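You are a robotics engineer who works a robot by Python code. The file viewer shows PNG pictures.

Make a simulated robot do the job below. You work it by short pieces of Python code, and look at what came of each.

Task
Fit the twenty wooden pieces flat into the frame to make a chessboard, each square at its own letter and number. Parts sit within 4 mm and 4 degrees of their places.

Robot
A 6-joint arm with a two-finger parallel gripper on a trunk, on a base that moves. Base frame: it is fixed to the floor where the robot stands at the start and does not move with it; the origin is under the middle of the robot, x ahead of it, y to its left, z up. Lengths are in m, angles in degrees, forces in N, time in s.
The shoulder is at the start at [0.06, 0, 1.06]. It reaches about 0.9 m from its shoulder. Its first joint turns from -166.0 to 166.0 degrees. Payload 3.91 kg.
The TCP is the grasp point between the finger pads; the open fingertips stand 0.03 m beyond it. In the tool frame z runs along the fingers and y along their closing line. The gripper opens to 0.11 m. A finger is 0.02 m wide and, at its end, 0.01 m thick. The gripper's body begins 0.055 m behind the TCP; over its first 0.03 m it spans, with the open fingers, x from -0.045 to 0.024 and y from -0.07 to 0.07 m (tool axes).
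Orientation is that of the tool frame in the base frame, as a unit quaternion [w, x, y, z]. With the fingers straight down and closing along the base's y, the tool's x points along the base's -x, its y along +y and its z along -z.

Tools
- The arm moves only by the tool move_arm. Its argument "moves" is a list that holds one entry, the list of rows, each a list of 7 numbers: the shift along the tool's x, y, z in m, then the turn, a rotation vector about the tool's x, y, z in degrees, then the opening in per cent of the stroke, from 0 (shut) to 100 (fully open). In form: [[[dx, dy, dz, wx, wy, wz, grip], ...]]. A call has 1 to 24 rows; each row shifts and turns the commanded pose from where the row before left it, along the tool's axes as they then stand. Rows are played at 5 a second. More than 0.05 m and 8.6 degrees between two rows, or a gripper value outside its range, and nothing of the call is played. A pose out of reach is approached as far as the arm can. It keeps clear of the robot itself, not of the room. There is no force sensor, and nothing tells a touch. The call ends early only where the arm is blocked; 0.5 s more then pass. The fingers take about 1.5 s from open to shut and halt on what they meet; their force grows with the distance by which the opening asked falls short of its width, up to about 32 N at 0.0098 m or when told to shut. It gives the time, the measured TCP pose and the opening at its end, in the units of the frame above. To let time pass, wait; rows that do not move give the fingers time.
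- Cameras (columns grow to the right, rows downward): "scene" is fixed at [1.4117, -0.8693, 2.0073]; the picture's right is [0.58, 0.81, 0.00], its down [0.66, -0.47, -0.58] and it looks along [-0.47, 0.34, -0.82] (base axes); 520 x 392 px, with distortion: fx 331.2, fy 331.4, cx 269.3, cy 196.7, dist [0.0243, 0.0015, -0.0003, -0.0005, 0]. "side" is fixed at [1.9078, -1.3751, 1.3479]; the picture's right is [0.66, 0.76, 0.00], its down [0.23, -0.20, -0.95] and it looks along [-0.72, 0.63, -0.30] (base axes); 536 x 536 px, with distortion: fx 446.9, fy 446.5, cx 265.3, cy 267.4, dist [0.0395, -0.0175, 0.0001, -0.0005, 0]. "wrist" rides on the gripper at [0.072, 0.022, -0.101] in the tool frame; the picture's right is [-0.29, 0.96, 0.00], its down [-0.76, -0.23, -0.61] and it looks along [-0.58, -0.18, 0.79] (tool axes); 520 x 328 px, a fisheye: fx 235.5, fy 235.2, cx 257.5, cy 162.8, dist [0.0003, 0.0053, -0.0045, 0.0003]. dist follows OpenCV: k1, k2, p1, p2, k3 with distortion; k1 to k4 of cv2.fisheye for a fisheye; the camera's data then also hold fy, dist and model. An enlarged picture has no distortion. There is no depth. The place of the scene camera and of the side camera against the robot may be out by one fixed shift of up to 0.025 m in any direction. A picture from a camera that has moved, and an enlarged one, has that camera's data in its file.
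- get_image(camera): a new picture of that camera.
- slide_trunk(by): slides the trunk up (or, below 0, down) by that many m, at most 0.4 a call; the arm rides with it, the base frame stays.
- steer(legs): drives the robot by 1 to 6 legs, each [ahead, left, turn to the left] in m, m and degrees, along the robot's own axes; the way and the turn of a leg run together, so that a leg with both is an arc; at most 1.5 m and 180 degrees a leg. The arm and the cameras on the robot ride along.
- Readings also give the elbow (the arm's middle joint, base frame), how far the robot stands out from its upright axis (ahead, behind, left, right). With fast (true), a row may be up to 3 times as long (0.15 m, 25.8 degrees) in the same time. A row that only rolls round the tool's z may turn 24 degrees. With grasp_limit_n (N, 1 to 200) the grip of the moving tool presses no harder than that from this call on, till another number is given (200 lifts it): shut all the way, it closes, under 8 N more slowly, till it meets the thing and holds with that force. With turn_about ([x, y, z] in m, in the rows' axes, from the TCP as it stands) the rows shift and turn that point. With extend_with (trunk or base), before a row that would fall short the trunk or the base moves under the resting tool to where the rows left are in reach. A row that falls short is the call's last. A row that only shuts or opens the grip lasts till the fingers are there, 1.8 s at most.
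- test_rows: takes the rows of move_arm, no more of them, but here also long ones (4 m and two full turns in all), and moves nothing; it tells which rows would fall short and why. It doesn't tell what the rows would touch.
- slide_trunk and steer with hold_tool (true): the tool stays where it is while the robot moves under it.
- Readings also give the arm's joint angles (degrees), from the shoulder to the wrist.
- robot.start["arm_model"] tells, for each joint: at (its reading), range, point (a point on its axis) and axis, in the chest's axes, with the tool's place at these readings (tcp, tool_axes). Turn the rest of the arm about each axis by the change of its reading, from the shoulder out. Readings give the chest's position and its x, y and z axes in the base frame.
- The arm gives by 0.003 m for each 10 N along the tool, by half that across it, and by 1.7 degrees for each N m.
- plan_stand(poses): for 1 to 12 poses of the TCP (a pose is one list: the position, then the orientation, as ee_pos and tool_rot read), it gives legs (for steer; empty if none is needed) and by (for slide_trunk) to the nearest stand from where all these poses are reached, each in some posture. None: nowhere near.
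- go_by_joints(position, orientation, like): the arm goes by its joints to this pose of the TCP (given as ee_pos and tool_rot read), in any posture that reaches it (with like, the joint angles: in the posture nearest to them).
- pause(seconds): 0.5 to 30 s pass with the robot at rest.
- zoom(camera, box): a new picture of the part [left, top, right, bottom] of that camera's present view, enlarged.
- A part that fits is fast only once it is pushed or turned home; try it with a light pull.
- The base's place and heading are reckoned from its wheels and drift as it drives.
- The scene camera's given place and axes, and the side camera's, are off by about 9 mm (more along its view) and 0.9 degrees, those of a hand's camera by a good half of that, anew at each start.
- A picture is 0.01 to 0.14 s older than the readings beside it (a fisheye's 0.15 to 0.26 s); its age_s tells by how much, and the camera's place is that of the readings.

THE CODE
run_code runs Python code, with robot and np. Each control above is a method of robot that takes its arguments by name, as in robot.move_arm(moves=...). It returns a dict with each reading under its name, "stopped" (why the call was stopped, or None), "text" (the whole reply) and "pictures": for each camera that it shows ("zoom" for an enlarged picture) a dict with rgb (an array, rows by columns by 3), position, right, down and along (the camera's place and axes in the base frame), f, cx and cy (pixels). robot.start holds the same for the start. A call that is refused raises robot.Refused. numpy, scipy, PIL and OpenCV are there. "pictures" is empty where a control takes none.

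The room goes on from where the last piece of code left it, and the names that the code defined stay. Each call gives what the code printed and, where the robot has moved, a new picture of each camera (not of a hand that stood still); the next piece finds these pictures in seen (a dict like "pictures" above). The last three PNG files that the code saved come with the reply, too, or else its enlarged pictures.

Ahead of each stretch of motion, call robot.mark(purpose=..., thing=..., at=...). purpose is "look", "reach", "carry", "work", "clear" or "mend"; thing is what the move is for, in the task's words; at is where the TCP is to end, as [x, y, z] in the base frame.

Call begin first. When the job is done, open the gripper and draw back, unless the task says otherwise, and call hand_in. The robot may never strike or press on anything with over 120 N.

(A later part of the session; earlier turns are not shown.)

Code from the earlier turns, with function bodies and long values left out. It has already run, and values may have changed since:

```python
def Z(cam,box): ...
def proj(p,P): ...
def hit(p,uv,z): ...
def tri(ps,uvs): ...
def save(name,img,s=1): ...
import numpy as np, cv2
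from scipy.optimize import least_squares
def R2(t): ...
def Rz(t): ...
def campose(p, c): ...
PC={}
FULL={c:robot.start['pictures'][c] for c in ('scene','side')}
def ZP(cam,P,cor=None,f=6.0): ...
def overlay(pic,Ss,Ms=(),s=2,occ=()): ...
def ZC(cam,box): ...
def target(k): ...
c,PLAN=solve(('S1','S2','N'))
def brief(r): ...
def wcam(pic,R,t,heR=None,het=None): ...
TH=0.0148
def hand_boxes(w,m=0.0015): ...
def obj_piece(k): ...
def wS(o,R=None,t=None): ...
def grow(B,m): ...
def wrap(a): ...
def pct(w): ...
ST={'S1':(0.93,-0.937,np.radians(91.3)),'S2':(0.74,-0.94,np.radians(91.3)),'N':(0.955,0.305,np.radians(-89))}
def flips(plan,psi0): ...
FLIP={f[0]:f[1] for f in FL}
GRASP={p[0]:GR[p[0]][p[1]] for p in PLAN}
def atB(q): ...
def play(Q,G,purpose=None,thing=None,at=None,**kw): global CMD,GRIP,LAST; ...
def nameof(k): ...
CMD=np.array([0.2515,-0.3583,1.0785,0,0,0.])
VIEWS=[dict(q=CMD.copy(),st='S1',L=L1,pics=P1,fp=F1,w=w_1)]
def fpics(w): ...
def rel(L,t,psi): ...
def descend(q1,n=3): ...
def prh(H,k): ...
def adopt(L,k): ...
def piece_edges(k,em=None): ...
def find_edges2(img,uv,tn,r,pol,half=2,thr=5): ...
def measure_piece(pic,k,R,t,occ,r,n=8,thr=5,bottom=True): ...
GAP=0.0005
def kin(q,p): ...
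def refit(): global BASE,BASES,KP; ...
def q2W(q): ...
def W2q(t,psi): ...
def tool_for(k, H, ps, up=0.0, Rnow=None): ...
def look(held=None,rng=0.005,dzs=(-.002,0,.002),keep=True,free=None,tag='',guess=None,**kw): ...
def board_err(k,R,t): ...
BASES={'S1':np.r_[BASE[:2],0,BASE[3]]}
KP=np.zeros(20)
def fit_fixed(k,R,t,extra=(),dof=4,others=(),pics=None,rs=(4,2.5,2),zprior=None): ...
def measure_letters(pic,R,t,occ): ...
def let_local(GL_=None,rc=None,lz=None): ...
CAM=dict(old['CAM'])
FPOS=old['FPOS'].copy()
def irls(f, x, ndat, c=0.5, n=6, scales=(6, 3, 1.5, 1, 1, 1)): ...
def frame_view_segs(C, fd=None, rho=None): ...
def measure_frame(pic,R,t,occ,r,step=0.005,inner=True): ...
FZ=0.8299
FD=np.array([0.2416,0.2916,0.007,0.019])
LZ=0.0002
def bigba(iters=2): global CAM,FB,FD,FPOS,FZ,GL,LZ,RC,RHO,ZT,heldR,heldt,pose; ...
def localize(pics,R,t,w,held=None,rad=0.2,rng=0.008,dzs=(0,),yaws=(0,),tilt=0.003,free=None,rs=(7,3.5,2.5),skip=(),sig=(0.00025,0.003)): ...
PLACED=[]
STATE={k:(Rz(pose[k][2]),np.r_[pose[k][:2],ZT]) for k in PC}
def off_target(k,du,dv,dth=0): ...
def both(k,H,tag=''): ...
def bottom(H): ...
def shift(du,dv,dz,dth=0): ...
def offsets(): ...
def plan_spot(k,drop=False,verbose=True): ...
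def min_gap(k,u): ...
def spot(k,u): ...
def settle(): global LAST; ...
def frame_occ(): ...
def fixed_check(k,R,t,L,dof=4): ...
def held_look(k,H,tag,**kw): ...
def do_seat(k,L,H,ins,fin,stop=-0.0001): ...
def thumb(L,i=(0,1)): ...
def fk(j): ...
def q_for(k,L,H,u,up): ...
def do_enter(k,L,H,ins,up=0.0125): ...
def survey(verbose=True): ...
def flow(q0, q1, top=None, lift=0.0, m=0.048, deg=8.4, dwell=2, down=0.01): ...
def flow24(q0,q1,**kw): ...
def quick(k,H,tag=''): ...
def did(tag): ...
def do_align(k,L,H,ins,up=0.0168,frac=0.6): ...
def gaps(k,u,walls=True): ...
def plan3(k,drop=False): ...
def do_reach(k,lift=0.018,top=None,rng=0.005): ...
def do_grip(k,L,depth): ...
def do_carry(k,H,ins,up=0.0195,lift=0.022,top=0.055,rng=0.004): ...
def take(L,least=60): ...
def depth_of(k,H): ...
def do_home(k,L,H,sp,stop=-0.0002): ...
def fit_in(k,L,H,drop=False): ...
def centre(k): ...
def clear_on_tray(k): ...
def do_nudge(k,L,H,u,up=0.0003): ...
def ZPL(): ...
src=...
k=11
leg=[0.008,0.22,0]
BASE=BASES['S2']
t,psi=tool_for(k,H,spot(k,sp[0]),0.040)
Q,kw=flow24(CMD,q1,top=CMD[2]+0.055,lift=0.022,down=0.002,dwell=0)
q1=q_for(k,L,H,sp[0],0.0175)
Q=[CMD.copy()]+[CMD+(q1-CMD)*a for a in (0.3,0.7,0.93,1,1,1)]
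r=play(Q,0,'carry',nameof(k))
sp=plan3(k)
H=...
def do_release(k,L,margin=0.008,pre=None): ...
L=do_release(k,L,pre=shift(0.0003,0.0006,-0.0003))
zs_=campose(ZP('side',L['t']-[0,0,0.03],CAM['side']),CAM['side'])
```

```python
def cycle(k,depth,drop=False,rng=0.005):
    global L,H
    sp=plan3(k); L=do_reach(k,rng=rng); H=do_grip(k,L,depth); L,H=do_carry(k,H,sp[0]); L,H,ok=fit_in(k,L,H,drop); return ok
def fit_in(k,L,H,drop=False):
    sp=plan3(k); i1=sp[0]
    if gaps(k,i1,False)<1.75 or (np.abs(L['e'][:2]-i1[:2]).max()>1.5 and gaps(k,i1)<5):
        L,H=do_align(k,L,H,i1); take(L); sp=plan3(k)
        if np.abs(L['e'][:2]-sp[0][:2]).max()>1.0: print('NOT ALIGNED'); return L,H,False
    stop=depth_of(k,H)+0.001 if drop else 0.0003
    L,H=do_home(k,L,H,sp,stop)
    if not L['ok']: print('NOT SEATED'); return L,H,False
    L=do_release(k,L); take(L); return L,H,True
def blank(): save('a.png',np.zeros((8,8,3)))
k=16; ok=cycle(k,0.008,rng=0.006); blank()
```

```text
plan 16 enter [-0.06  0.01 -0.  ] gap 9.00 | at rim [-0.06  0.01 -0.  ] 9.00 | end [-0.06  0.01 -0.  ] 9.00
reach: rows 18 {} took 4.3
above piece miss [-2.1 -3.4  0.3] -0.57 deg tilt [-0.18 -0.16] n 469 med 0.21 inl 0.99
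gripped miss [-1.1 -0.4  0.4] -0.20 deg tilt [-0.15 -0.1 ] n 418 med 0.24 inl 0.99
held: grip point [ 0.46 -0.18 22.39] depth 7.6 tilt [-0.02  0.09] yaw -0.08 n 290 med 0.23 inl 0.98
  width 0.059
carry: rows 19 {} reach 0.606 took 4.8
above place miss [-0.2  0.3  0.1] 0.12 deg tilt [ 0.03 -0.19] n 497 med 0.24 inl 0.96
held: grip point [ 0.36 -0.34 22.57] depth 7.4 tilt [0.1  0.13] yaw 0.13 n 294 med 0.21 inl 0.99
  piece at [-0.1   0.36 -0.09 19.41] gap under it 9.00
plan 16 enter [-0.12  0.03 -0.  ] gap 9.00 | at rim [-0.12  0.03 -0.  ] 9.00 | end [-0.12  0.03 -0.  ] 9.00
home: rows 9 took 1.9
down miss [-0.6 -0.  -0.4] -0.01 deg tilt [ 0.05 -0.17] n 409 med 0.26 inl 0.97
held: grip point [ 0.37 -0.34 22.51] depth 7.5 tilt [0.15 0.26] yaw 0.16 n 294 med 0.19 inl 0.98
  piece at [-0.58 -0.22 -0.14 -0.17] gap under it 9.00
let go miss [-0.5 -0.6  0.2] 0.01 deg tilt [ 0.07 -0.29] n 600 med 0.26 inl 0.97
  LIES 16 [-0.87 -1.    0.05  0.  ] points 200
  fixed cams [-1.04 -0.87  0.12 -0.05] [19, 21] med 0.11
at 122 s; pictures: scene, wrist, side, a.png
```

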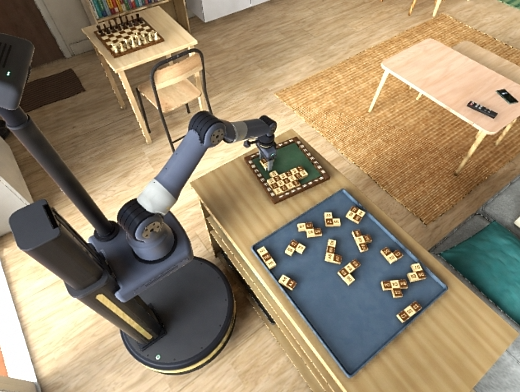

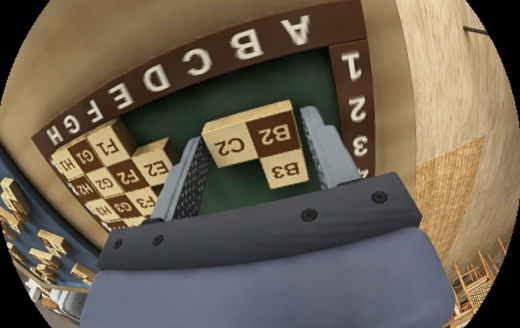

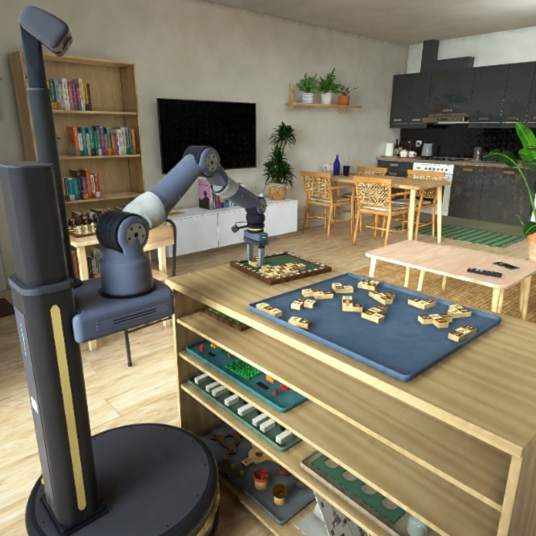

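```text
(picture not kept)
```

```python
def regrip_shift(k,L,H,u):
    e=board_err(k,*STATE[k]); d=(np.array(u)-e[:3])/1000; PLACED.remove(k)
    qa=shift(d[0]*0.6,d[1]*0.6,0.001,np.radians(d[2]*600)); qb=shift(d[0],d[1],0.001,np.radians(d[2]*1000)); qc=shift(d[0],d[1],0.0003,np.radians(d[2]*1000))
    play([CMD.copy(),CMD.copy(),qa,qb,qc,qc,qc],0,'mend',nameof(k)); settle()
    return held_look(k,H,'shifted',rng=0.003,keep=False)
L,H=regrip_shift(k,L,H,[0.1,0.15,0])
if np.abs(L['e'][:2]-[0.1,0.15]).max()<0.5: L=do_release(k,L); take(L)
blank()
```

```text
shifted miss [-0.6 -0.2 -0.1] 0.03 deg tilt [ 0.01 -0.17] n 414 med 0.27 inl 0.95
held: grip point [ 0.56 -0.33 22.94] depth 7.1 tilt [0.53 0.23] yaw 0.26 n 292 med 0.20 inl 0.98
  piece at [ 0.45  0.54 -0.25  0.1 ] gap under it 9.00
let go miss [ 0.3  0.5 -0.2] 0.01 deg tilt [ 0.01 -0.28] n 617 med 0.25 inl 0.95
  LIES 16 [0.38 0.39 0.03 0.  ] points 201
  fixed cams [0.69 0.24 0.12 0.11] [19, 23] med 0.10
at 126 s; pictures: scene, wrist, side, a.png
```

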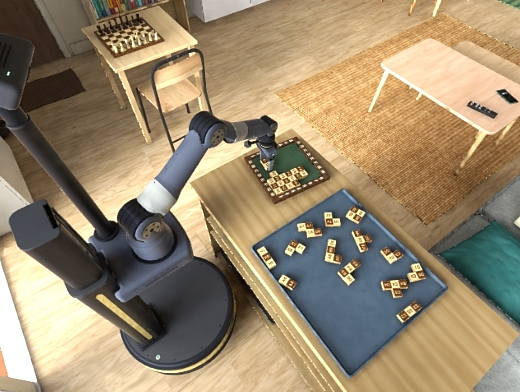

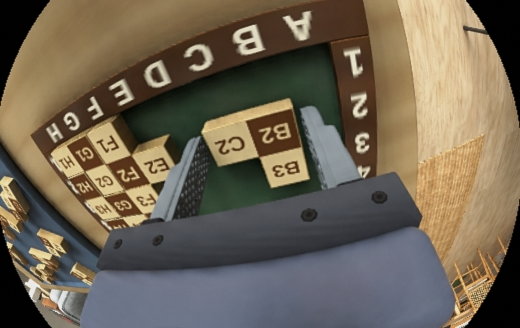

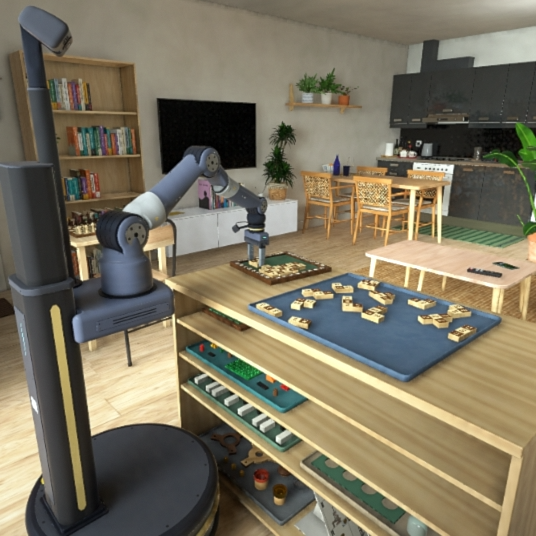

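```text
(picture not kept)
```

```python
k=20; ok=cycle(k,0.0052); blank()
```

```text
plan 20 enter [-1.15  0.13  0.  ] gap 2.51 | at rim [ 0.59  0.13 -0.02] 0.77 | end [-0.4   0.13  0.01] 0.64
reach: rows 19 {} took 4.8
above piece miss [-2.  -0.1  0.7] -0.26 deg tilt [ 0.04 -0.02] n 292 med 0.16 inl 1.00
gripped miss [-0.1 -0.2  0.5] -0.05 deg tilt [-0.04 -0.05] n 221 med 0.15 inl 1.00
held: grip point [-0.87 -0.63 25.07] depth 4.9 tilt [0.12 0.1 ] yaw -0.16 n 233 med 0.15 inl 1.00
  width 0.0588
carry: rows 22 {} reach 0.664 took 5.2
above place miss [-0.5 -0.  -0.5] 0.08 deg tilt [ 0.  -0.1] n 316 med 0.30 inl 1.00
held: grip point [-0.61 -0.43 24.29] depth 5.7 tilt [0.3  0.17] yaw -0.16 n 199 med 0.08 inl 1.00
  piece at [-1.87  0.24  0.08 19.83] gap under it -0.78
plan 20 enter [-1.15  0.13  0.  ] gap 2.51 | at rim [ 0.59  0.13 -0.02] 0.77 | end [-0.4   0.13  0.01] 0.64
home: rows 9 took 2.1
down miss [ 0.   0.2 -0.8] 0.12 deg tilt [-0.03 -0.08] n 259 med 0.34 inl 1.00
held: grip point [-0.64 -0.44 24.35] depth 5.7 tilt [0.35 0.17] yaw -0.14 n 134 med 0.05 inl 1.00
  piece at [-0.16  0.35  0.07 -0.21] gap under it 0.94
let go miss [-0.5 -0.1  0.2] -0.01 deg tilt [-0.06 -0.17] n 390 med 0.28 inl 1.00
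  LIES 20 [-0.45  0.67 -0.06  0.  ] points 126
  fixed cams [-0.52  0.43  0.36  0.06] [24, 23] med 0.17
at 141 s; pictures: scene, wrist, side, a.png
```

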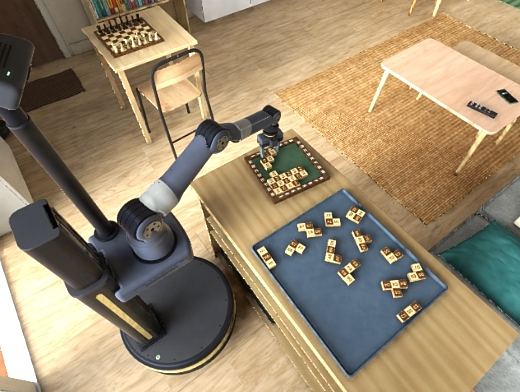

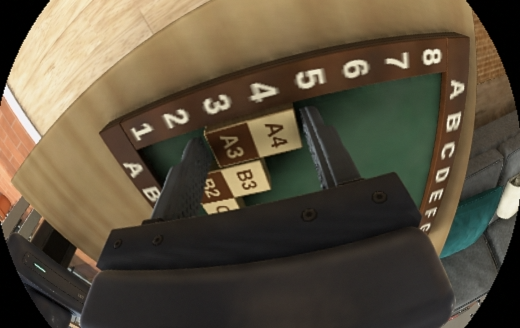

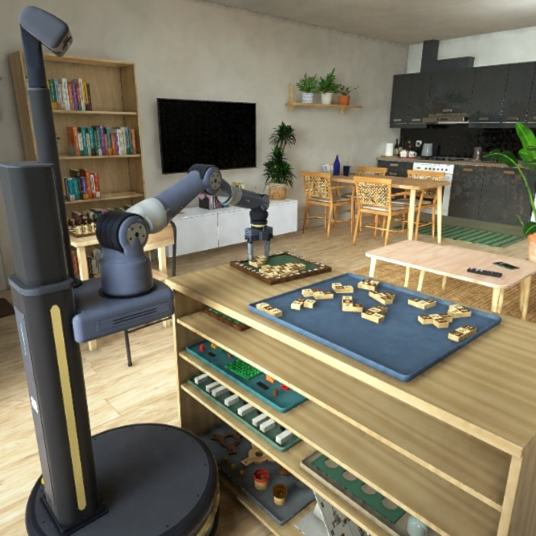

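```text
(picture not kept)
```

```python
k=19; L=do_reach(k); H=do_grip(k,L,0.005)
def simlegs(b,legs):
    b=np.array(b,float); out=[]
    for a,l,t_ in legs:
        for i in range(50): b[2]+=np.radians(t_)/100; b[:2]+=R2(b[2])@[a/50,l/50]; b[2]+=np.radians(t_)/100; out.append(b.copy())
    return np.array(out)
cab=np.array([[0.465,-0.6213],[1.70,-0.603],[1.69,-0.006],[0.454,-0.0275]])
legs=[[-0.09,0.255,0],[0,0.65,-90.5],[0,0.59,0],[0,0.65,-90]]
path=simlegs([*BASE[:2],BASE[3]],legs); dd=[-cv2.pointPolygonTest((cab*1000).astype(np.float32),(float(p[0]*1000),float(p[1]*1000)),True)-296 for p in path]
print(BASE,np.degrees(BASE[3]),path[49::50].round(3),np.round(dd[::12]),path[:,0].min())
blank()
```

```text
reach: rows 18 {} took 4.4
above piece miss [-0.8 -0.9  0.2] -0.16 deg tilt [0.02 0.03] n 253 med 0.11 inl 1.00
gripped miss [ 0.1 -0.3 -0.1] 0.06 deg tilt [-0.   -0.02] n 214 med 0.07 inl 1.00
held: grip point [ 0.34 -0.06 24.89] depth 5.1 tilt [-0.02  0.02] yaw -0.13 n 292 med 0.06 inl 1.00
  width 0.0884
[ 7.16868591e-01 -9.34081799e-01 -1.27724879e-04  1.59688188e+00] 91.4945920351774 [[ 0.464 -1.031  1.597]
 [ 0.042 -0.626  0.017]
 [ 0.032 -0.037  0.017]
 [ 0.438  0.384 -1.553]] [ 22.  45.  67.  89. 111. 117. 121. 125. 127. 127. 127. 126. 126. 126.
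 124. 121. 118.] 0.03183444931694901
at 148 s; pictures: scene, wrist, side, a.png
```

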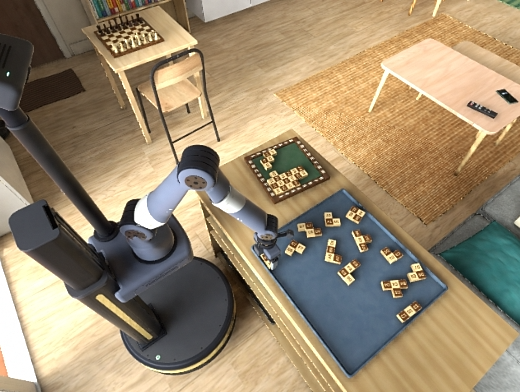

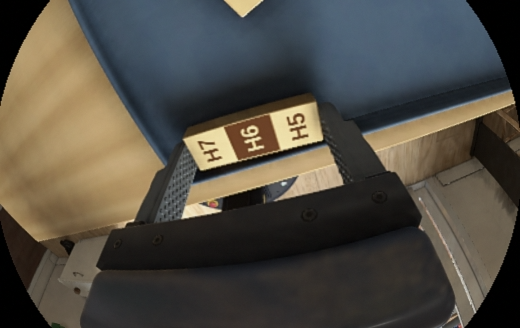

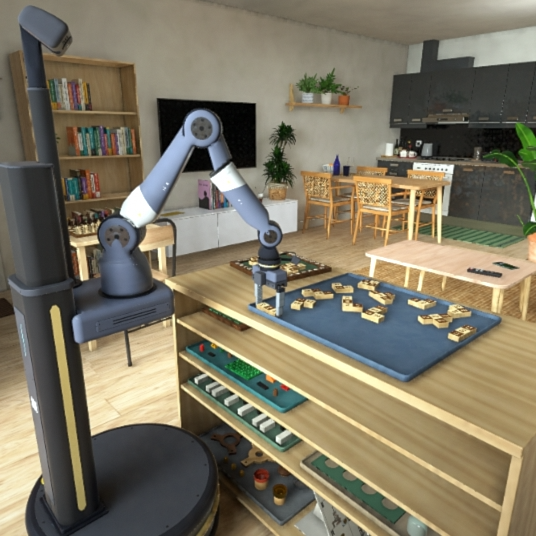

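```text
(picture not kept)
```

```python
BS2=BASE.copy(); NGOAL=np.array([0.95,0.300,0,np.radians(-82)])
BASE=NGOAL.copy(); t,psi=tool_for(k,H,target(k),0.085); q1=W2q(t,psi); print(q1,np.degrees(q1[3]-CMD[3]))
Q,kw=flow24(CMD,q1,top=q1[2],lift=0.03,down=0.0,dwell=0)
robot.mark(purpose='carry',thing=nameof(k),at=[0.775,-0.195,round(q1[2],3)])
play(Q,0,**kw); r=robot.steer(legs=legs); LAST=r; brief(r); print(r['text'][-40:])
b=path[-1]; BASE=np.array([b[0],b[1],0,b[2]]); Rp,tp=q2W(CMD); print(tp)
G1=campose(ZP('side',tp,CAM['side']),CAM['side']); G2=campose(ZP('scene',tp,CAM['scene']),CAM['scene'])
S_=PC[k].segs(.03,GAP,TH)@(Rp@H['R']).T+tp+Rp@H['t']
save('a.png',np.hstack([overlay(G1,[S_],s=1.5)[:588],overlay(G2,[S_],s=1.5)]))
```

```text
[ 0.45134814 -0.25184601  0.93804721 -1.8261266   0.          0.        ] 79.66699506224828
{'time': 163.7, 'ee_pos': [0.2053, -0.0685, 0.9375], 'tool_rot': [-0.002, 0.99, -0.139, 0.0], 'grip_width': 0.0884, 'joint angles': [33.1, 39.5, 0.0, 85.3, 0.0, 55.3, 71.7], 'robot x, y, heading': [0.4737, 0.3791, -91.3], 'chest position': [0.4694, 0.3776, 1.0598], 'stopped': None}
0004, -0.0007, 1.0]]
cut short: leg 2, 4
[ 0.19365228 -0.07122178  0.94799739]
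at 164 s; pictures: scene, wrist, side, a.png
```

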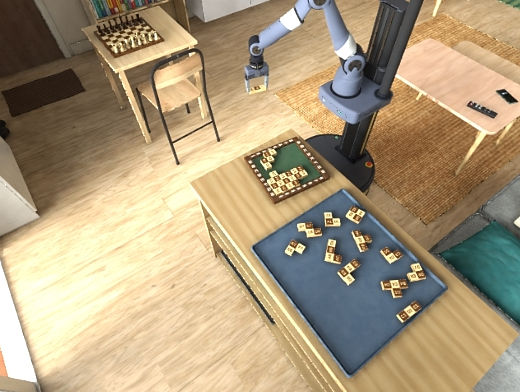

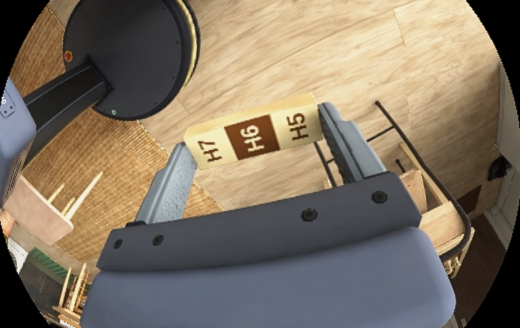

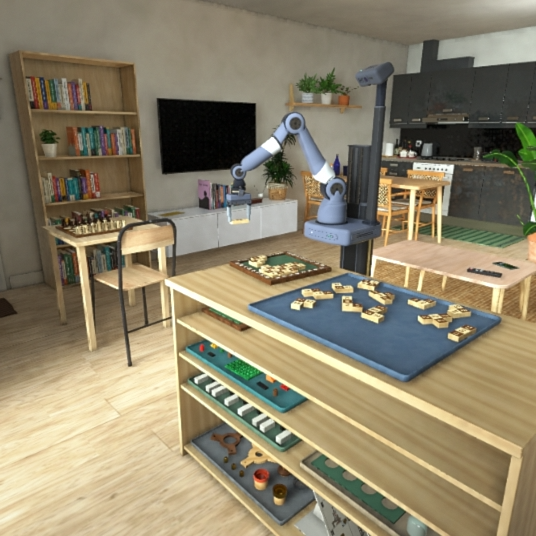

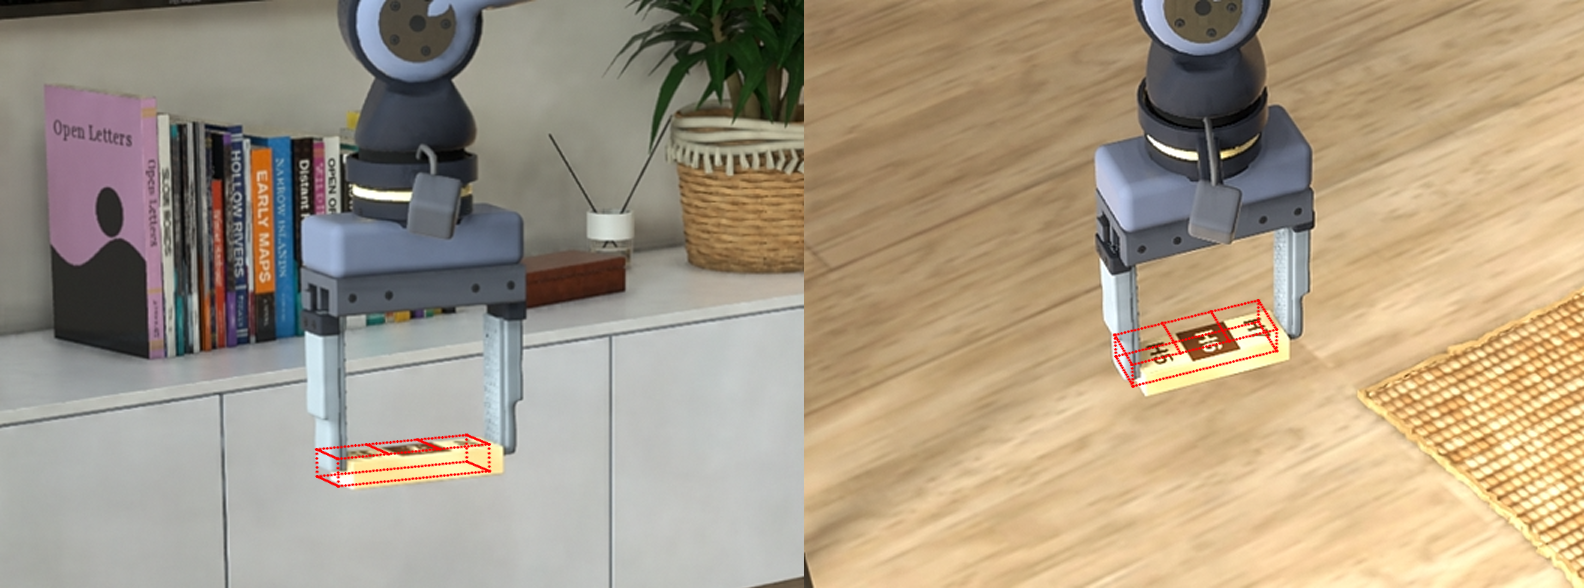

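```python
X,e=tri([G1,G2],[(np.array([503,472])+.5)/1.5-.5,(np.array([1290-804,358])+.5)/1.5-.5]); Rq,tq=Rp@H['R'],tp+Rp@H['t']
cand=PC[k].segs(.03,GAP,TH).reshape(-1,3)@Rq.T+tq; c0=cand[np.argmin(np.linalg.norm(proj(G1,cand)-np.array([490,471])/1.5,axis=1)+np.linalg.norm(proj(G2,cand)-np.array([1277-804,351])/1.5,axis=1))]; d=X-c0; print(d,e)
F=fit_fixed(k,Rq,tq+d,[(Rp,tp+d,hand_boxes(0.0885))],pics=[G1,G2],rs=(5,3,2)); dy=wrap(np.arctan2(F['R'][1,0],F['R'][0,0])-np.arctan2(Rq[1,0],Rq[0,0])); print(F['t']-tq,np.degrees(dy),F['n'],F['med'])
th=BASE[3]+dy; bxy=(F['t']-Rz(dy)@Rp@H['t'])[:2]-R2(th)@kin(CMD,KP)[0][:2]; print('base',bxy,np.degrees(th))
zb=ZC('scene',[290,60,400,143]); s3=ZC('scene',[420,200,520,275])
# outline of the base and the chest axis for a check
circ=np.array([[*(bxy+0.296*np.array([np.cos(a),np.sin(a)])),0.2] for a in np.linspace(0,2*np.pi,60)]); sh=bxy+R2(th)@[0.06,0]
axis=np.array([[[*sh,0.9],[*sh,1.07]]])
zc=campose(ZP('side',[*sh,0.95],CAM['side'],f=5),CAM['side'])
save('a.png',np.hstack([overlay(zb,[axis],s=1.3)[:509],overlay(zc,[axis],s=0.95)[:509]])); save('b.png',overlay(s3,[np.array([[[1.28,0.1,z],[1.275,0.7,z]] for z in (0.0,0.2,0.45)])],s=1.5))
```

```text
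[0.01082961 0.00175432 0.00084464] [np.float64(0.00043287339007264255), np.float64(0.0004328733900728097)]
[0.01132491 0.0006811  0.00037124] 0.7432753139594002 [75, 72] 0.2057773516505934
base [0.44382392 0.3882135 ] -88.26213265086292
at 164 s; pictures: a.png, b.png
```

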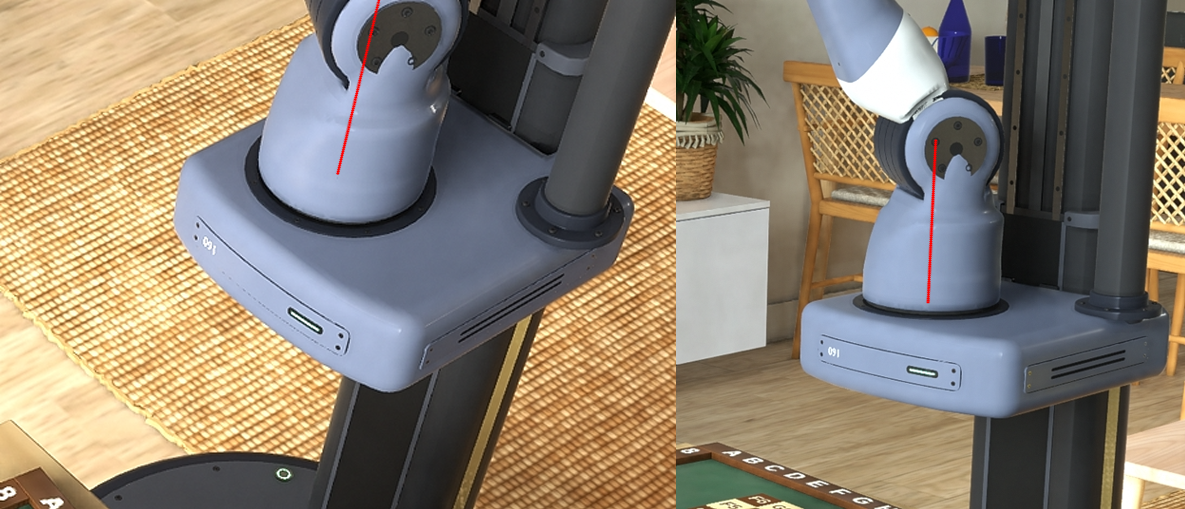

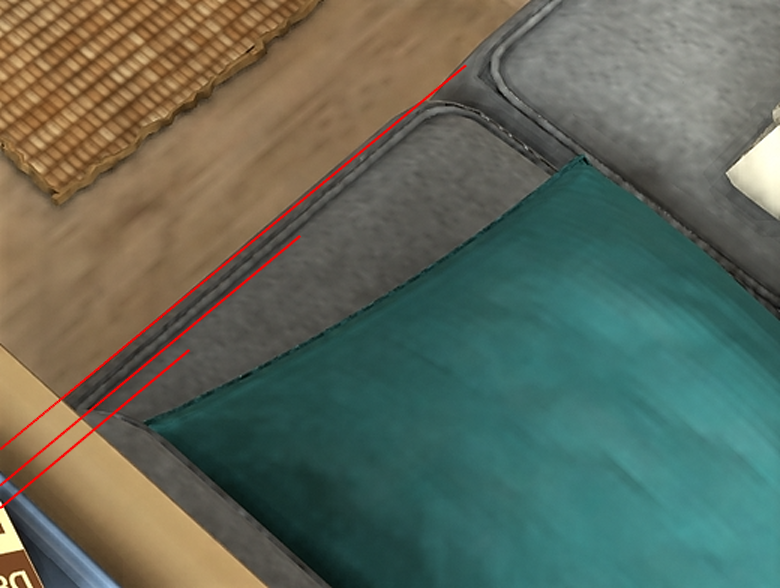

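```python
b0=[bxy[0]+0.001,bxy[1]+0.001,th]; goal=np.array([0.948,0.302]); tn=np.degrees(NGOAL[3]-th)
v=least_squares(lambda v:simlegs(b0,[[v[0],v[1],tn]])[-1,:2]-goal,[0.1,0.5]).x; leg=[round(v[0],4),round(v[1],4),round(tn,2)]
path=simlegs(b0,[leg]); dd=[-cv2.pointPolygonTest((cab*1000).astype(np.float32),(float(p[0]*1000),float(p[1]*1000)),True)-296 for p in path]; print(leg,np.round(dd[::7]))
robot.mark(purpose='carry',thing=nameof(k),at=[0.775,-0.195,round(CMD[2],3)])
r=robot.steer(legs=[leg]); LAST=r; brief(r); print(r['text'][-40:]); settle()
STAND='N'; BASES['N']=np.array([*goal,0,NGOAL[3]]); BASE=BASES['N']
L,H=held_look(k,H,'after drive',rng=0.018,yaws=(-.02,-.01,0,.01,.02),rad=0.3); print(BASE,np.degrees(BASE[3])); fixed_check(k,*L['piece'],L)
thumb(L,(0,1))
```

```text
[np.float64(0.1297), np.float64(0.4942), np.float64(6.26)] [118. 102.  86.  72.  58.  46.  35.  25.]
{'time': 166.5, 'ee_pos': [0.7579, -0.2091, 0.9378], 'tool_rot': [-0.002, 0.997, -0.082, -0.001], 'grip_width': 0.0884, 'joint angles': [33.0, 39.5, 0.0, 85.3, -0.1, 55.3, 71.7], 'robot x, y, heading': [0.9719, 0.2639, -84.8], 'chest position': [0.97, 0.263, 1.0609], 'stopped': None}
0.0925, -0.001], [0.0011, -0.0009, 1.0]]
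after drive miss [-2.4 -1.8  0.2] 0.15 deg tilt [0.12 0.  ] n 679 med 0.19 inl 0.95
held: grip point [ 0.16 -0.13 25.39] depth 4.6 tilt [-0.11  0.2 ] yaw -0.06 n 264 med 0.20 inl 1.00
  piece at [-4.49 -0.18  0.09 84.73] gap under it -3.97
[ 9.44365707e-01  3.00724716e-01  7.88889350e-05 -1.42854054e+00] -81.84934404168978
  fixed cams [-4.45 -0.27  0.11 84.88] [64, 75] med 0.10
at 167 s; pictures: scene, wrist, side, a.png
```

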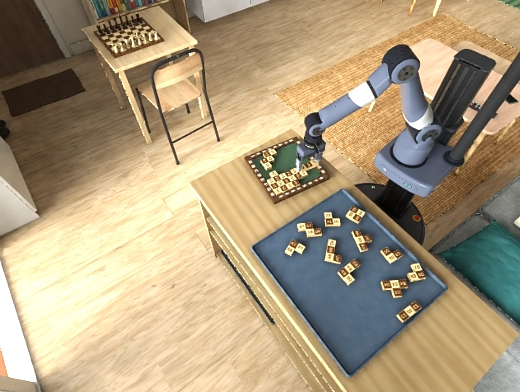

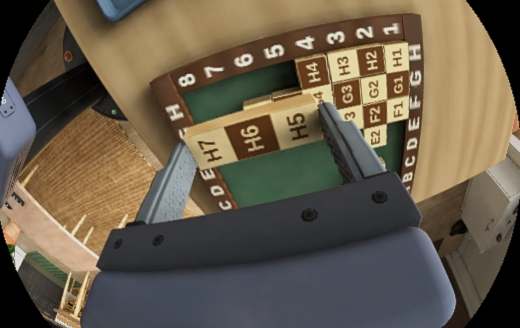

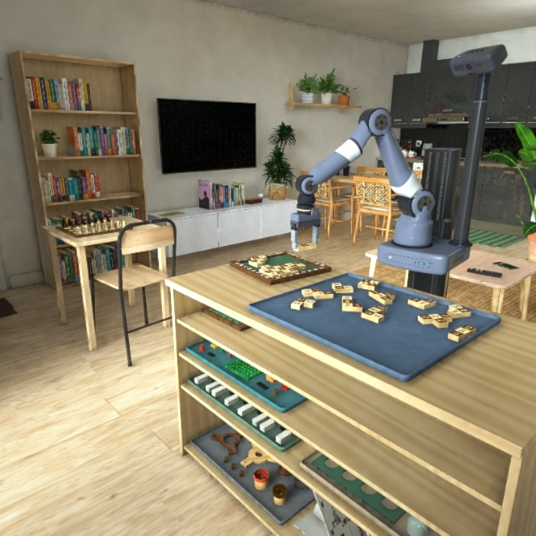

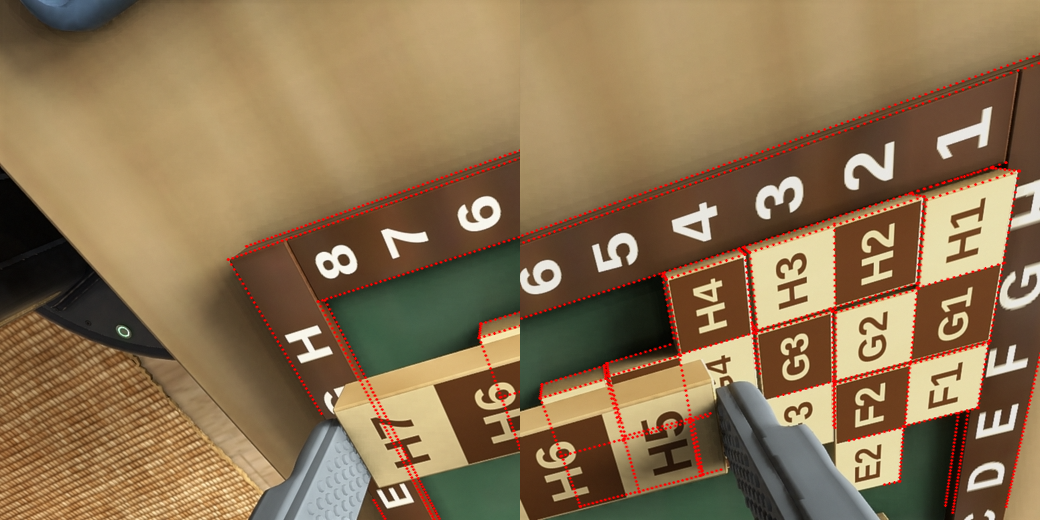

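```python
take(L); sp=plan3(k)
L,H=do_carry(k,H,sp[0],up=0.018,lift=0.0); fixed_check(k,*L['piece'],L); sp=plan3(k)
i1,i2,fin=sp; fin=np.array([i2[0]+0.05,fin[1]+0.3,0.0])
if np.abs(L['e'][:2]-i1[:2]).max()<1.3:
    L,H=do_home(k,L,H,(i1,i2,fin),depth_of(k,H)+0.001); fixed_check(k,*L['piece'],L); print(L['ok'],'tips above tops %.1f'%((L['t'][2]-0.03-ZPL())*1000))
blank()
```

```text
plan 19 enter [ 1.89  1.44 -0.  ] gap 2.24 | at rim [-0.24  0.53  0.19] 0.22 | end [ 0.37 -0.28 -0.01] 0.53
carry: rows 9 {} reach 0.462 took 1.9
above place miss [-0.4  0.1 -0.6] 0.07 deg tilt [0.06 0.01] n 546 med 0.25 inl 0.95
held: grip point [ 0.2  -0.11 25.3 ] depth 4.7 tilt [-0.14  0.29] yaw -0.04 n 291 med 0.13 inl 0.98
  piece at [ 1.51  1.45  0.04 17.48] gap under it -0.54
  fixed cams [1.530e+00 1.450e+00 1.000e-02 1.787e+01] [67, 72] med 0.10
plan 19 enter [ 1.96  1.55 -0.  ] gap 2.22 | at rim [-0.21  0.64  0.2 ] 0.15 | end [ 0.38 -0.2  -0.01] 0.47
home: rows 7 took 1.5
down miss [ 0.1  0.8 -0.3] 0.09 deg tilt [ 0.01 -0.07] n 452 med 0.19 inl 0.97
held: grip point [ 0.23 -0.1  25.23] depth 4.8 tilt [-0.12  0.3 ] yaw -0.01 n 291 med 0.11 inl 1.00
  piece at [0.1  0.85 0.02 5.81] gap under it 0.45
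  fixed cams [ 0.01  0.92 -0.09  6.1 ] [43, 39] med 0.11
True tips above tops 1.0
at 171 s; pictures: scene, wrist, side, a.png
```

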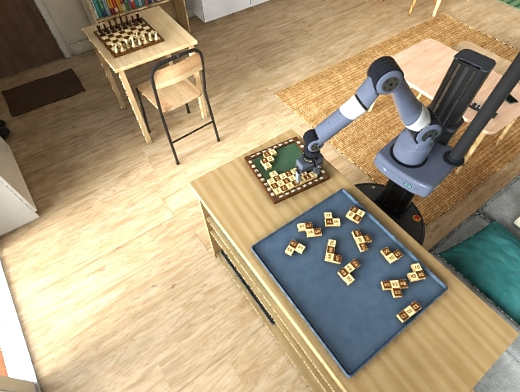

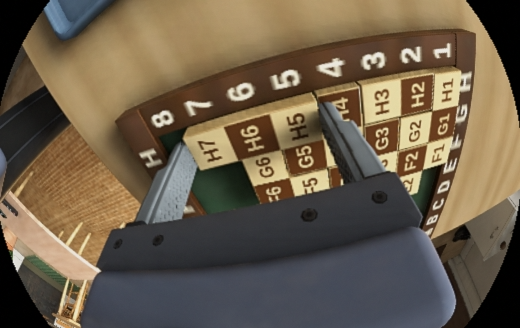

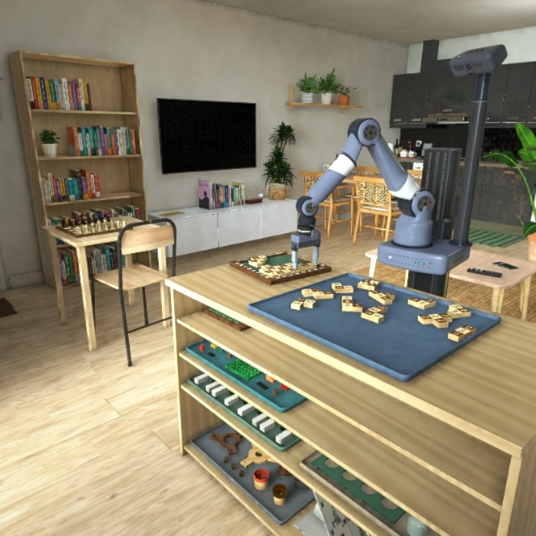

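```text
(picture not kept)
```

```python
take(L)
def do_release(k,L,margin=0.008,pre=None):
    g=pct(GRASP[k]['w']+margin)
    if pre is None: r=play([CMD.copy()]*3,g,'clear',nameof(k)); d=np.zeros(3)
    else:
        d=Rz(BASE[3])@(pre-CMD)[:3]; r=play([CMD.copy(),pre,pre,pre,pre,pre],[0,0,0,g,g],'clear',nameof(k))
    R,t=L['piece']; STATE[k]=(Rz(np.arctan2(R[1,0],R[0,0])),np.r_[t[:2]+d[:2],ZPL()]); PLACED.append(k)
    L=look(rng=0.002,dzs=(-.001,0,.001),free={k:(0.0015,0.03)},keep=False,tag='let go',guess=(L['R'],L['t']+d)); adopt(L,k); print('  LIES',k,board_err(k,*STATE[k]).round(2),'points',L['cnt'].get(k))
    F=fixed_check(k,*STATE[k],L); return L
L=do_release(k,L,pre=shift(0.0002,-0.0011,-0.0002)); take(L)
print({j:board_err(j,*STATE[j])[:3].round(2).tolist() for j in PLACED})
zs_=campose(ZP('side',L['t']-[0,0,0.03],CAM['side']),CAM['side']); save('a.png',zs_['rgb'][170:370,130:400],3)
```

```text
let go miss [ 0.1 -0.2  0.3] 0.00 deg tilt [ 0.02 -0.1 ] n 659 med 0.18 inl 0.97
  LIES 19 [ 0.37 -0.24  0.34  0.  ] points 160
  fixed cams [ 0.02 -0.48  0.65 -0.01] [32, 32] med 0.08
{12: [-0.57, -0.14, -0.42], 13: [0.49, -0.03, -0.25], 18: [0.72, -0.44, -0.02], 15: [0.42, 0.01, -0.04], 14: [-0.63, 0.44, -0.15], 11: [-0.18, 0.5, 0.26], 16: [0.38, 0.39, 0.03], 20: [-0.45, 0.67, -0.06], 19: [0.37, -0.24, 0.34]}
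at 172 s; pictures: scene, wrist, side, a.png
```

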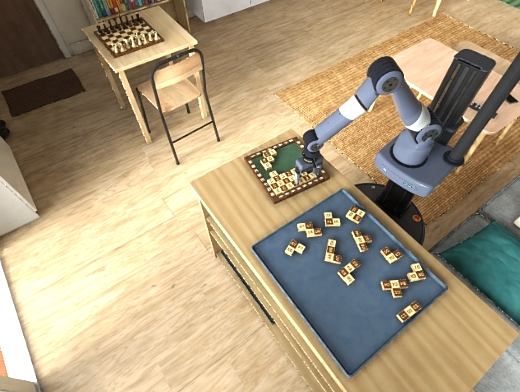

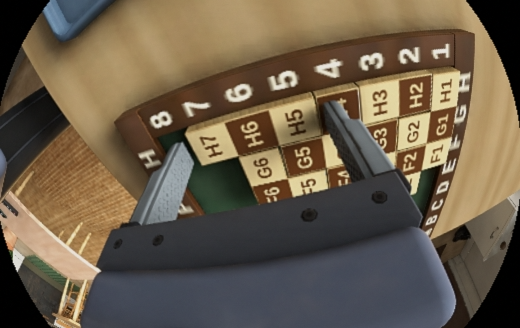

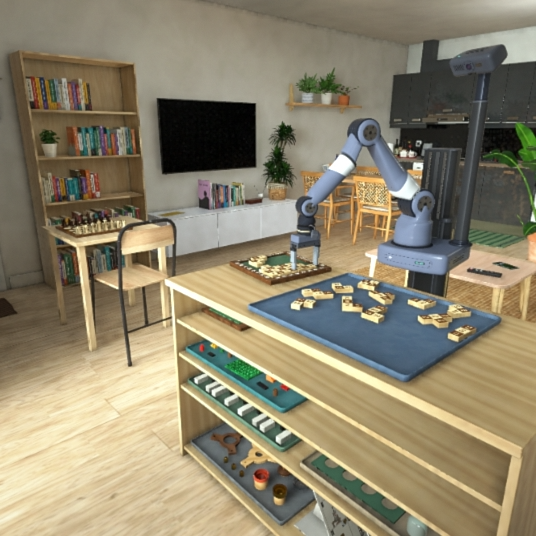

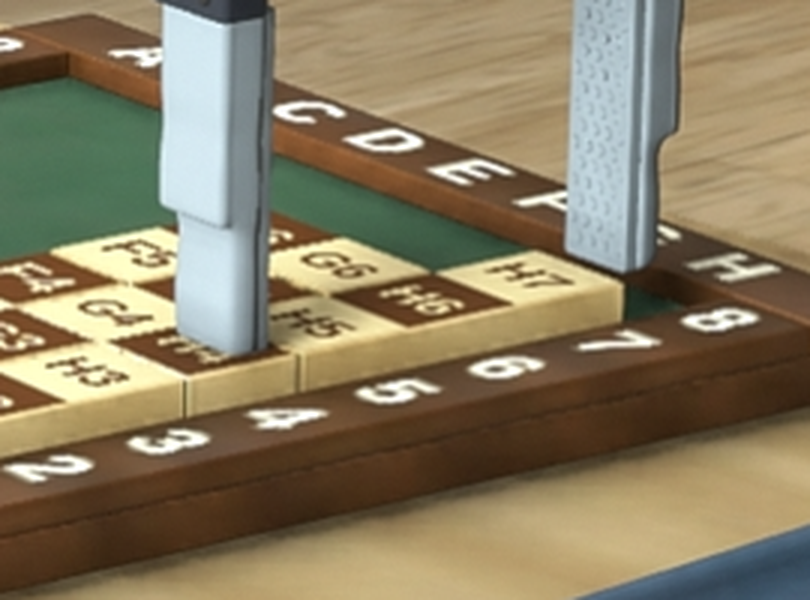

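```python
lib=r'''
def survey(verbose=True,mix=0.6):
    pics=[campose(ZP(c,np.r_[FPOS[:2]+R2(FPOS[2])@d,ZPL()],CAM[c]),CAM[c]) for c in FULL for d in ([-0.03,0.0],[0.04,-0.02])]; out={}
    Rf,tf=Rz(FPOS[2]),np.r_[FPOS[:2],FZ]; oc=[(*STATE[j],grow(PC[j].boxes(0.03,GAP,TH),0.0006)) for j in PLACED]
    ML=measure_letters(pics[0],Rf,tf,oc); X=let_local()[ML['n']]@Rf.T+tf; dfr=np.median(hit(pics[0],ML['e'],FZ+LZ)-X,0)[:2]
    if verbose: print('frame letters off by',(dfr*1000).round(2),len(X))
    for k in PLACED:
        ex=[frame_occ()]+[(*STATE[j],grow(PC[j].boxes(0.03,GAP,TH),0.0006)) for j in PLACED if j!=k]
        try: F=fit_fixed(k,*STATE[k],ex,pics=pics,rs=(2.5,1.8),zprior=0.003)
        except Exception: continue
        out[k]=F; a=board_err(k,*STATE[k]); b=board_err(k,F['R'],F['t'])
        if verbose: print(' ',k,'was',a[:3].round(2),'seen',b.round(2),sum(F['n']),'%.2f'%F['med'])
        if mix and sum(F['n'])>60 and F['med']<0.3:
            u=a[:3]+(b-a)[:3]*[mix,mix,mix*0.6]; ps=spot(k,u); STATE[k]=(Rz(ps[2]),np.r_[ps[:2],ZPL()])
    return out,pics
'''
open('lib20.py','w').write(lib); exec(lib)
ST['N']=(BASE[0],BASE[1],BASE[3]); c,_,FL=flips(PLAN[9:],CMD[3]); print(FL); FLIP.update({f[0]:f[1] for f in FL})
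k=3; L=do_reach(k,rng=0.006); sv,_=survey(); H=do_grip(k,L,0.008)
sp=plan3(k); L,H=do_carry(k,H,sp[0]); fixed_check(k,*L['piece'],L); print({j:(board_err(j,*STATE[j])[:3].round(2).tolist(),L['cnt'].get(j)) for j in (14,16)})
thumb(L,(0,2))
```

```text
[(3, 0, 91, 89, 41, -115), (7, 0, -28, -62, -50, -30), (10, 0, -83, 173, 113, -119), (17, 0, -61, -29, -18, -28), (2, 1, -15, -165, 42, 156), (4, 0, 163, 107, 71, -123), (6, 0, 4, -94, -44, -24), (8, 1, -22, -68, 31, 56), (9, 1, 136, -136, -24, 49), (1, 0, 25, 65, 81, -35), (5, 0, -24, 114, 70, -121)]
reach: rows 18 {} took 3.8
above piece miss [ 1.1  1.9 -1. ] -0.01 deg tilt [0.07 0.13] n 592 med 0.24 inl 0.97
frame letters off by [ 0.09 -0.02] 26
  12 was [-0.57 -0.14 -0.42] seen [-0.71 -0.13 -0.34 -0.07] 128 0.12
  13 was [ 0.49 -0.03 -0.25] seen [ 0.55 -0.6  -0.21  0.1 ] 256 0.20
  18 was [ 0.72 -0.44 -0.02] seen [ 0.87 -0.8   0.05  0.18] 128 0.27
  15 was [ 0.42  0.01 -0.04] seen [ 0.47  0.11  0.07 -0.05] 224 0.15
  14 was [-0.63  0.44 -0.15] seen [-0.52  0.74  0.12 -0.15] 112 0.12
  11 was [-0.18  0.5   0.26] seen [0.32 0.24 0.13 0.22] 104 0.29
  16 was [0.38 0.39 0.03] seen [ 0.44  0.58  0.03 -0.05] 122 0.16
  20 was [-0.45  0.67 -0.06] seen [-0.79  0.77  0.09 -0.01] 126 0.21
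  19 was [ 0.37 -0.24  0.34] seen [ 0.32 -0.65  0.6   0.11] 128 0.17
gripped miss [0.2 0.8 0.2] -0.11 deg tilt [-0.01  0.15] n 462 med 0.26 inl 1.00
held: grip point [-0.36 -0.26 22.1 ] depth 7.9 tilt [0.33 0.07] yaw 0.07 n 302 med 0.22 inl 1.00
  width 0.0588
plan 3 enter [ 0.12  1.69 -0.36] gap 0.37 | at rim [ 0.05  0.84 -0.09] 0.41 | end [-0.09  0.07  0.01] 0.49
carry: rows 20 {} reach 0.605 took 4.7
above place miss [-1.3 -1.7 -0.8] -0.10 deg tilt [-0.12  0.09] n 378 med 0.20 inl 0.98
held: grip point [-0.51 -0.41 22.2 ] depth 7.8 tilt [0.59 0.2 ] yaw 0.12 n 297 med 0.11 inl 1.00
  piece at [-0.87 -0.23 -0.51 18.63] gap under it -0.49
  fixed cams [-0.35 -0.63 -0.22 18.51] [35, 67] med 0.09
{14: ([-0.57, 0.62, -0.05], 34), 16: ([0.39, 0.58, -0.01], 73)}
at 183 s; pictures: scene, wrist, side, a.png
```

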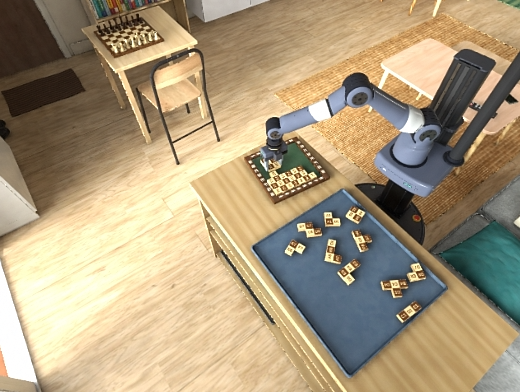

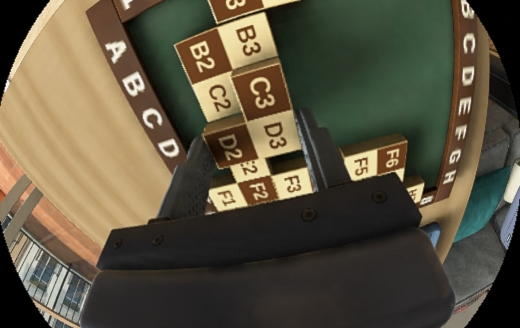

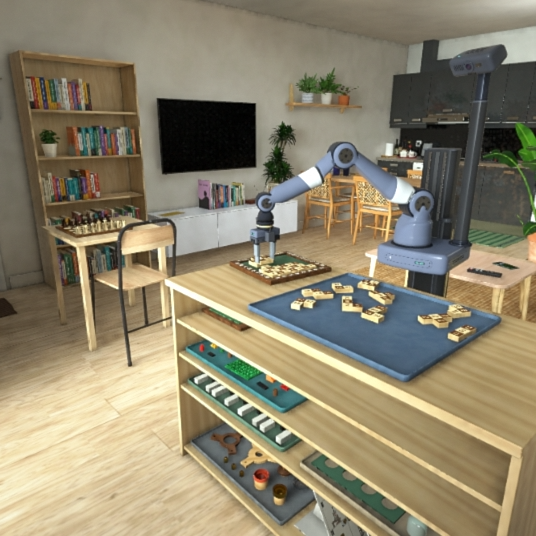

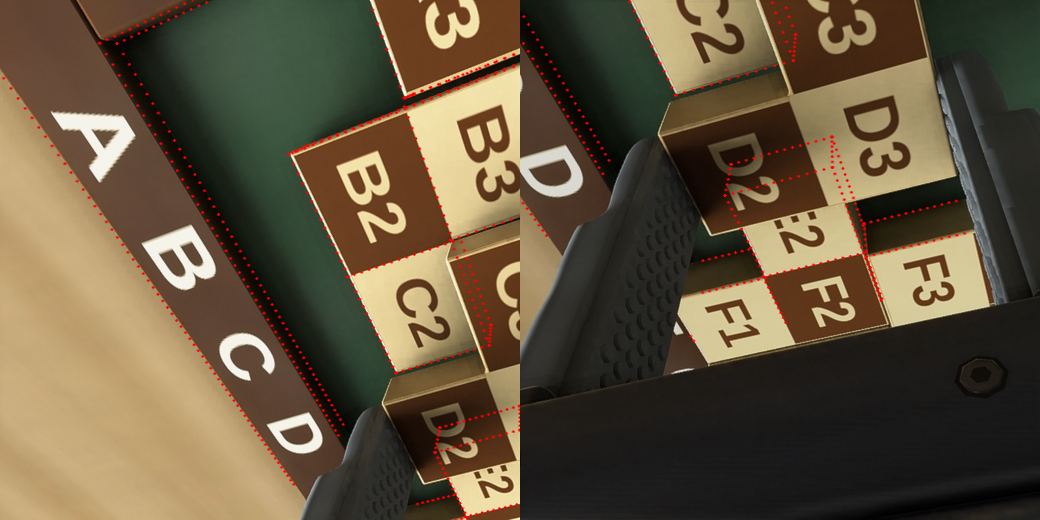

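```python
i1=np.array([-0.15,1.9,0.0])
L,H=do_align(k,L,H,i1,up=0.0168,frac=0.8); take(L); F=fixed_check(k,*L['piece'],L)
def relative(k,L,H,js):
    # held piece and its neighbours in the same fixed pictures
    R,t=L['piece']; pics=[campose(ZP(c,t,CAM[c]),CAM[c]) for c in FULL]; hb=(L['R'],L['t'],hand_boxes(LAST['grip_width'])); hp=(R,t,grow(PC[k].boxes(0.03,GAP,TH),0.001))
    for j in js:
        ex=[hb,hp,frame_occ()]+[(*STATE[i],grow(PC[i].boxes(0.03,GAP,TH),0.0006)) for i in PLACED if i!=j]
        try: F=fit_fixed(j,*STATE[j],ex,pics=pics,rs=(2,1.8),zprior=0.0003); print('  ',j,'wrist',board_err(j,*STATE[j])[:3].round(2),L['cnt'].get(j),'fixed',board_err(j,F['R'],F['t']).round(2),F['n'])
        except Exception as e: print('  ',j,'hidden')
    return pics
pics=relative(k,L,H,(14,16))
Rq,tq=L['piece']; Ss=[PC[k].segs(.03,GAP,TH)@Rq.T+tq]+[wS(obj_piece(j)) for j in (14,16)]
occ=[(Rq,tq,PC[k].boxes(.03,GAP,TH))]+[(*STATE[j],PC[j].boxes(.03,GAP,TH)) for j in PLACED]+[(L['R'],L['t'],hand_boxes(0.0588,0))]
za=Z('wrist',[190,75,290,175])
save('a.png',np.hstack([overlay(pics[1],Ss,s=5,occ=occ)[1000:1700,900:1800],overlay(wcam(za,L['R'],L['t']),Ss,s=700/520,occ=occ)[:700]]))
```

```text
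step [-1.8  1.1 -1.8  8.9] seen [-2.   1.3] model [-1.2  0.5]
  align took 0.9
aligned miss [-0.9 -0.6 -0.7] -0.11 deg tilt [-0.09  0.11] n 375 med 0.19 inl 0.98
held: grip point [-0.56 -0.44 22.28] depth 7.7 tilt [0.72 0.27] yaw 0.14 n 295 med 0.09 inl 1.00
  piece at [-0.44  1.98 -0.02 16.45] gap under it 0.32
  fixed cams [1.000e-02 1.540e+00 3.600e-01 1.643e+01] [35, 64] med 0.11
   14 wrist [-0.57  0.62 -0.05] 32 fixed [-0.28  0.46  0.22 -0.02] [32, 24]
   16 wrist [ 0.36  0.63 -0.05] 64 fixed [ 0.64  0.55 -0.53 -0.  ] [17]
at 184 s; pictures: scene, wrist, side, a.png
```

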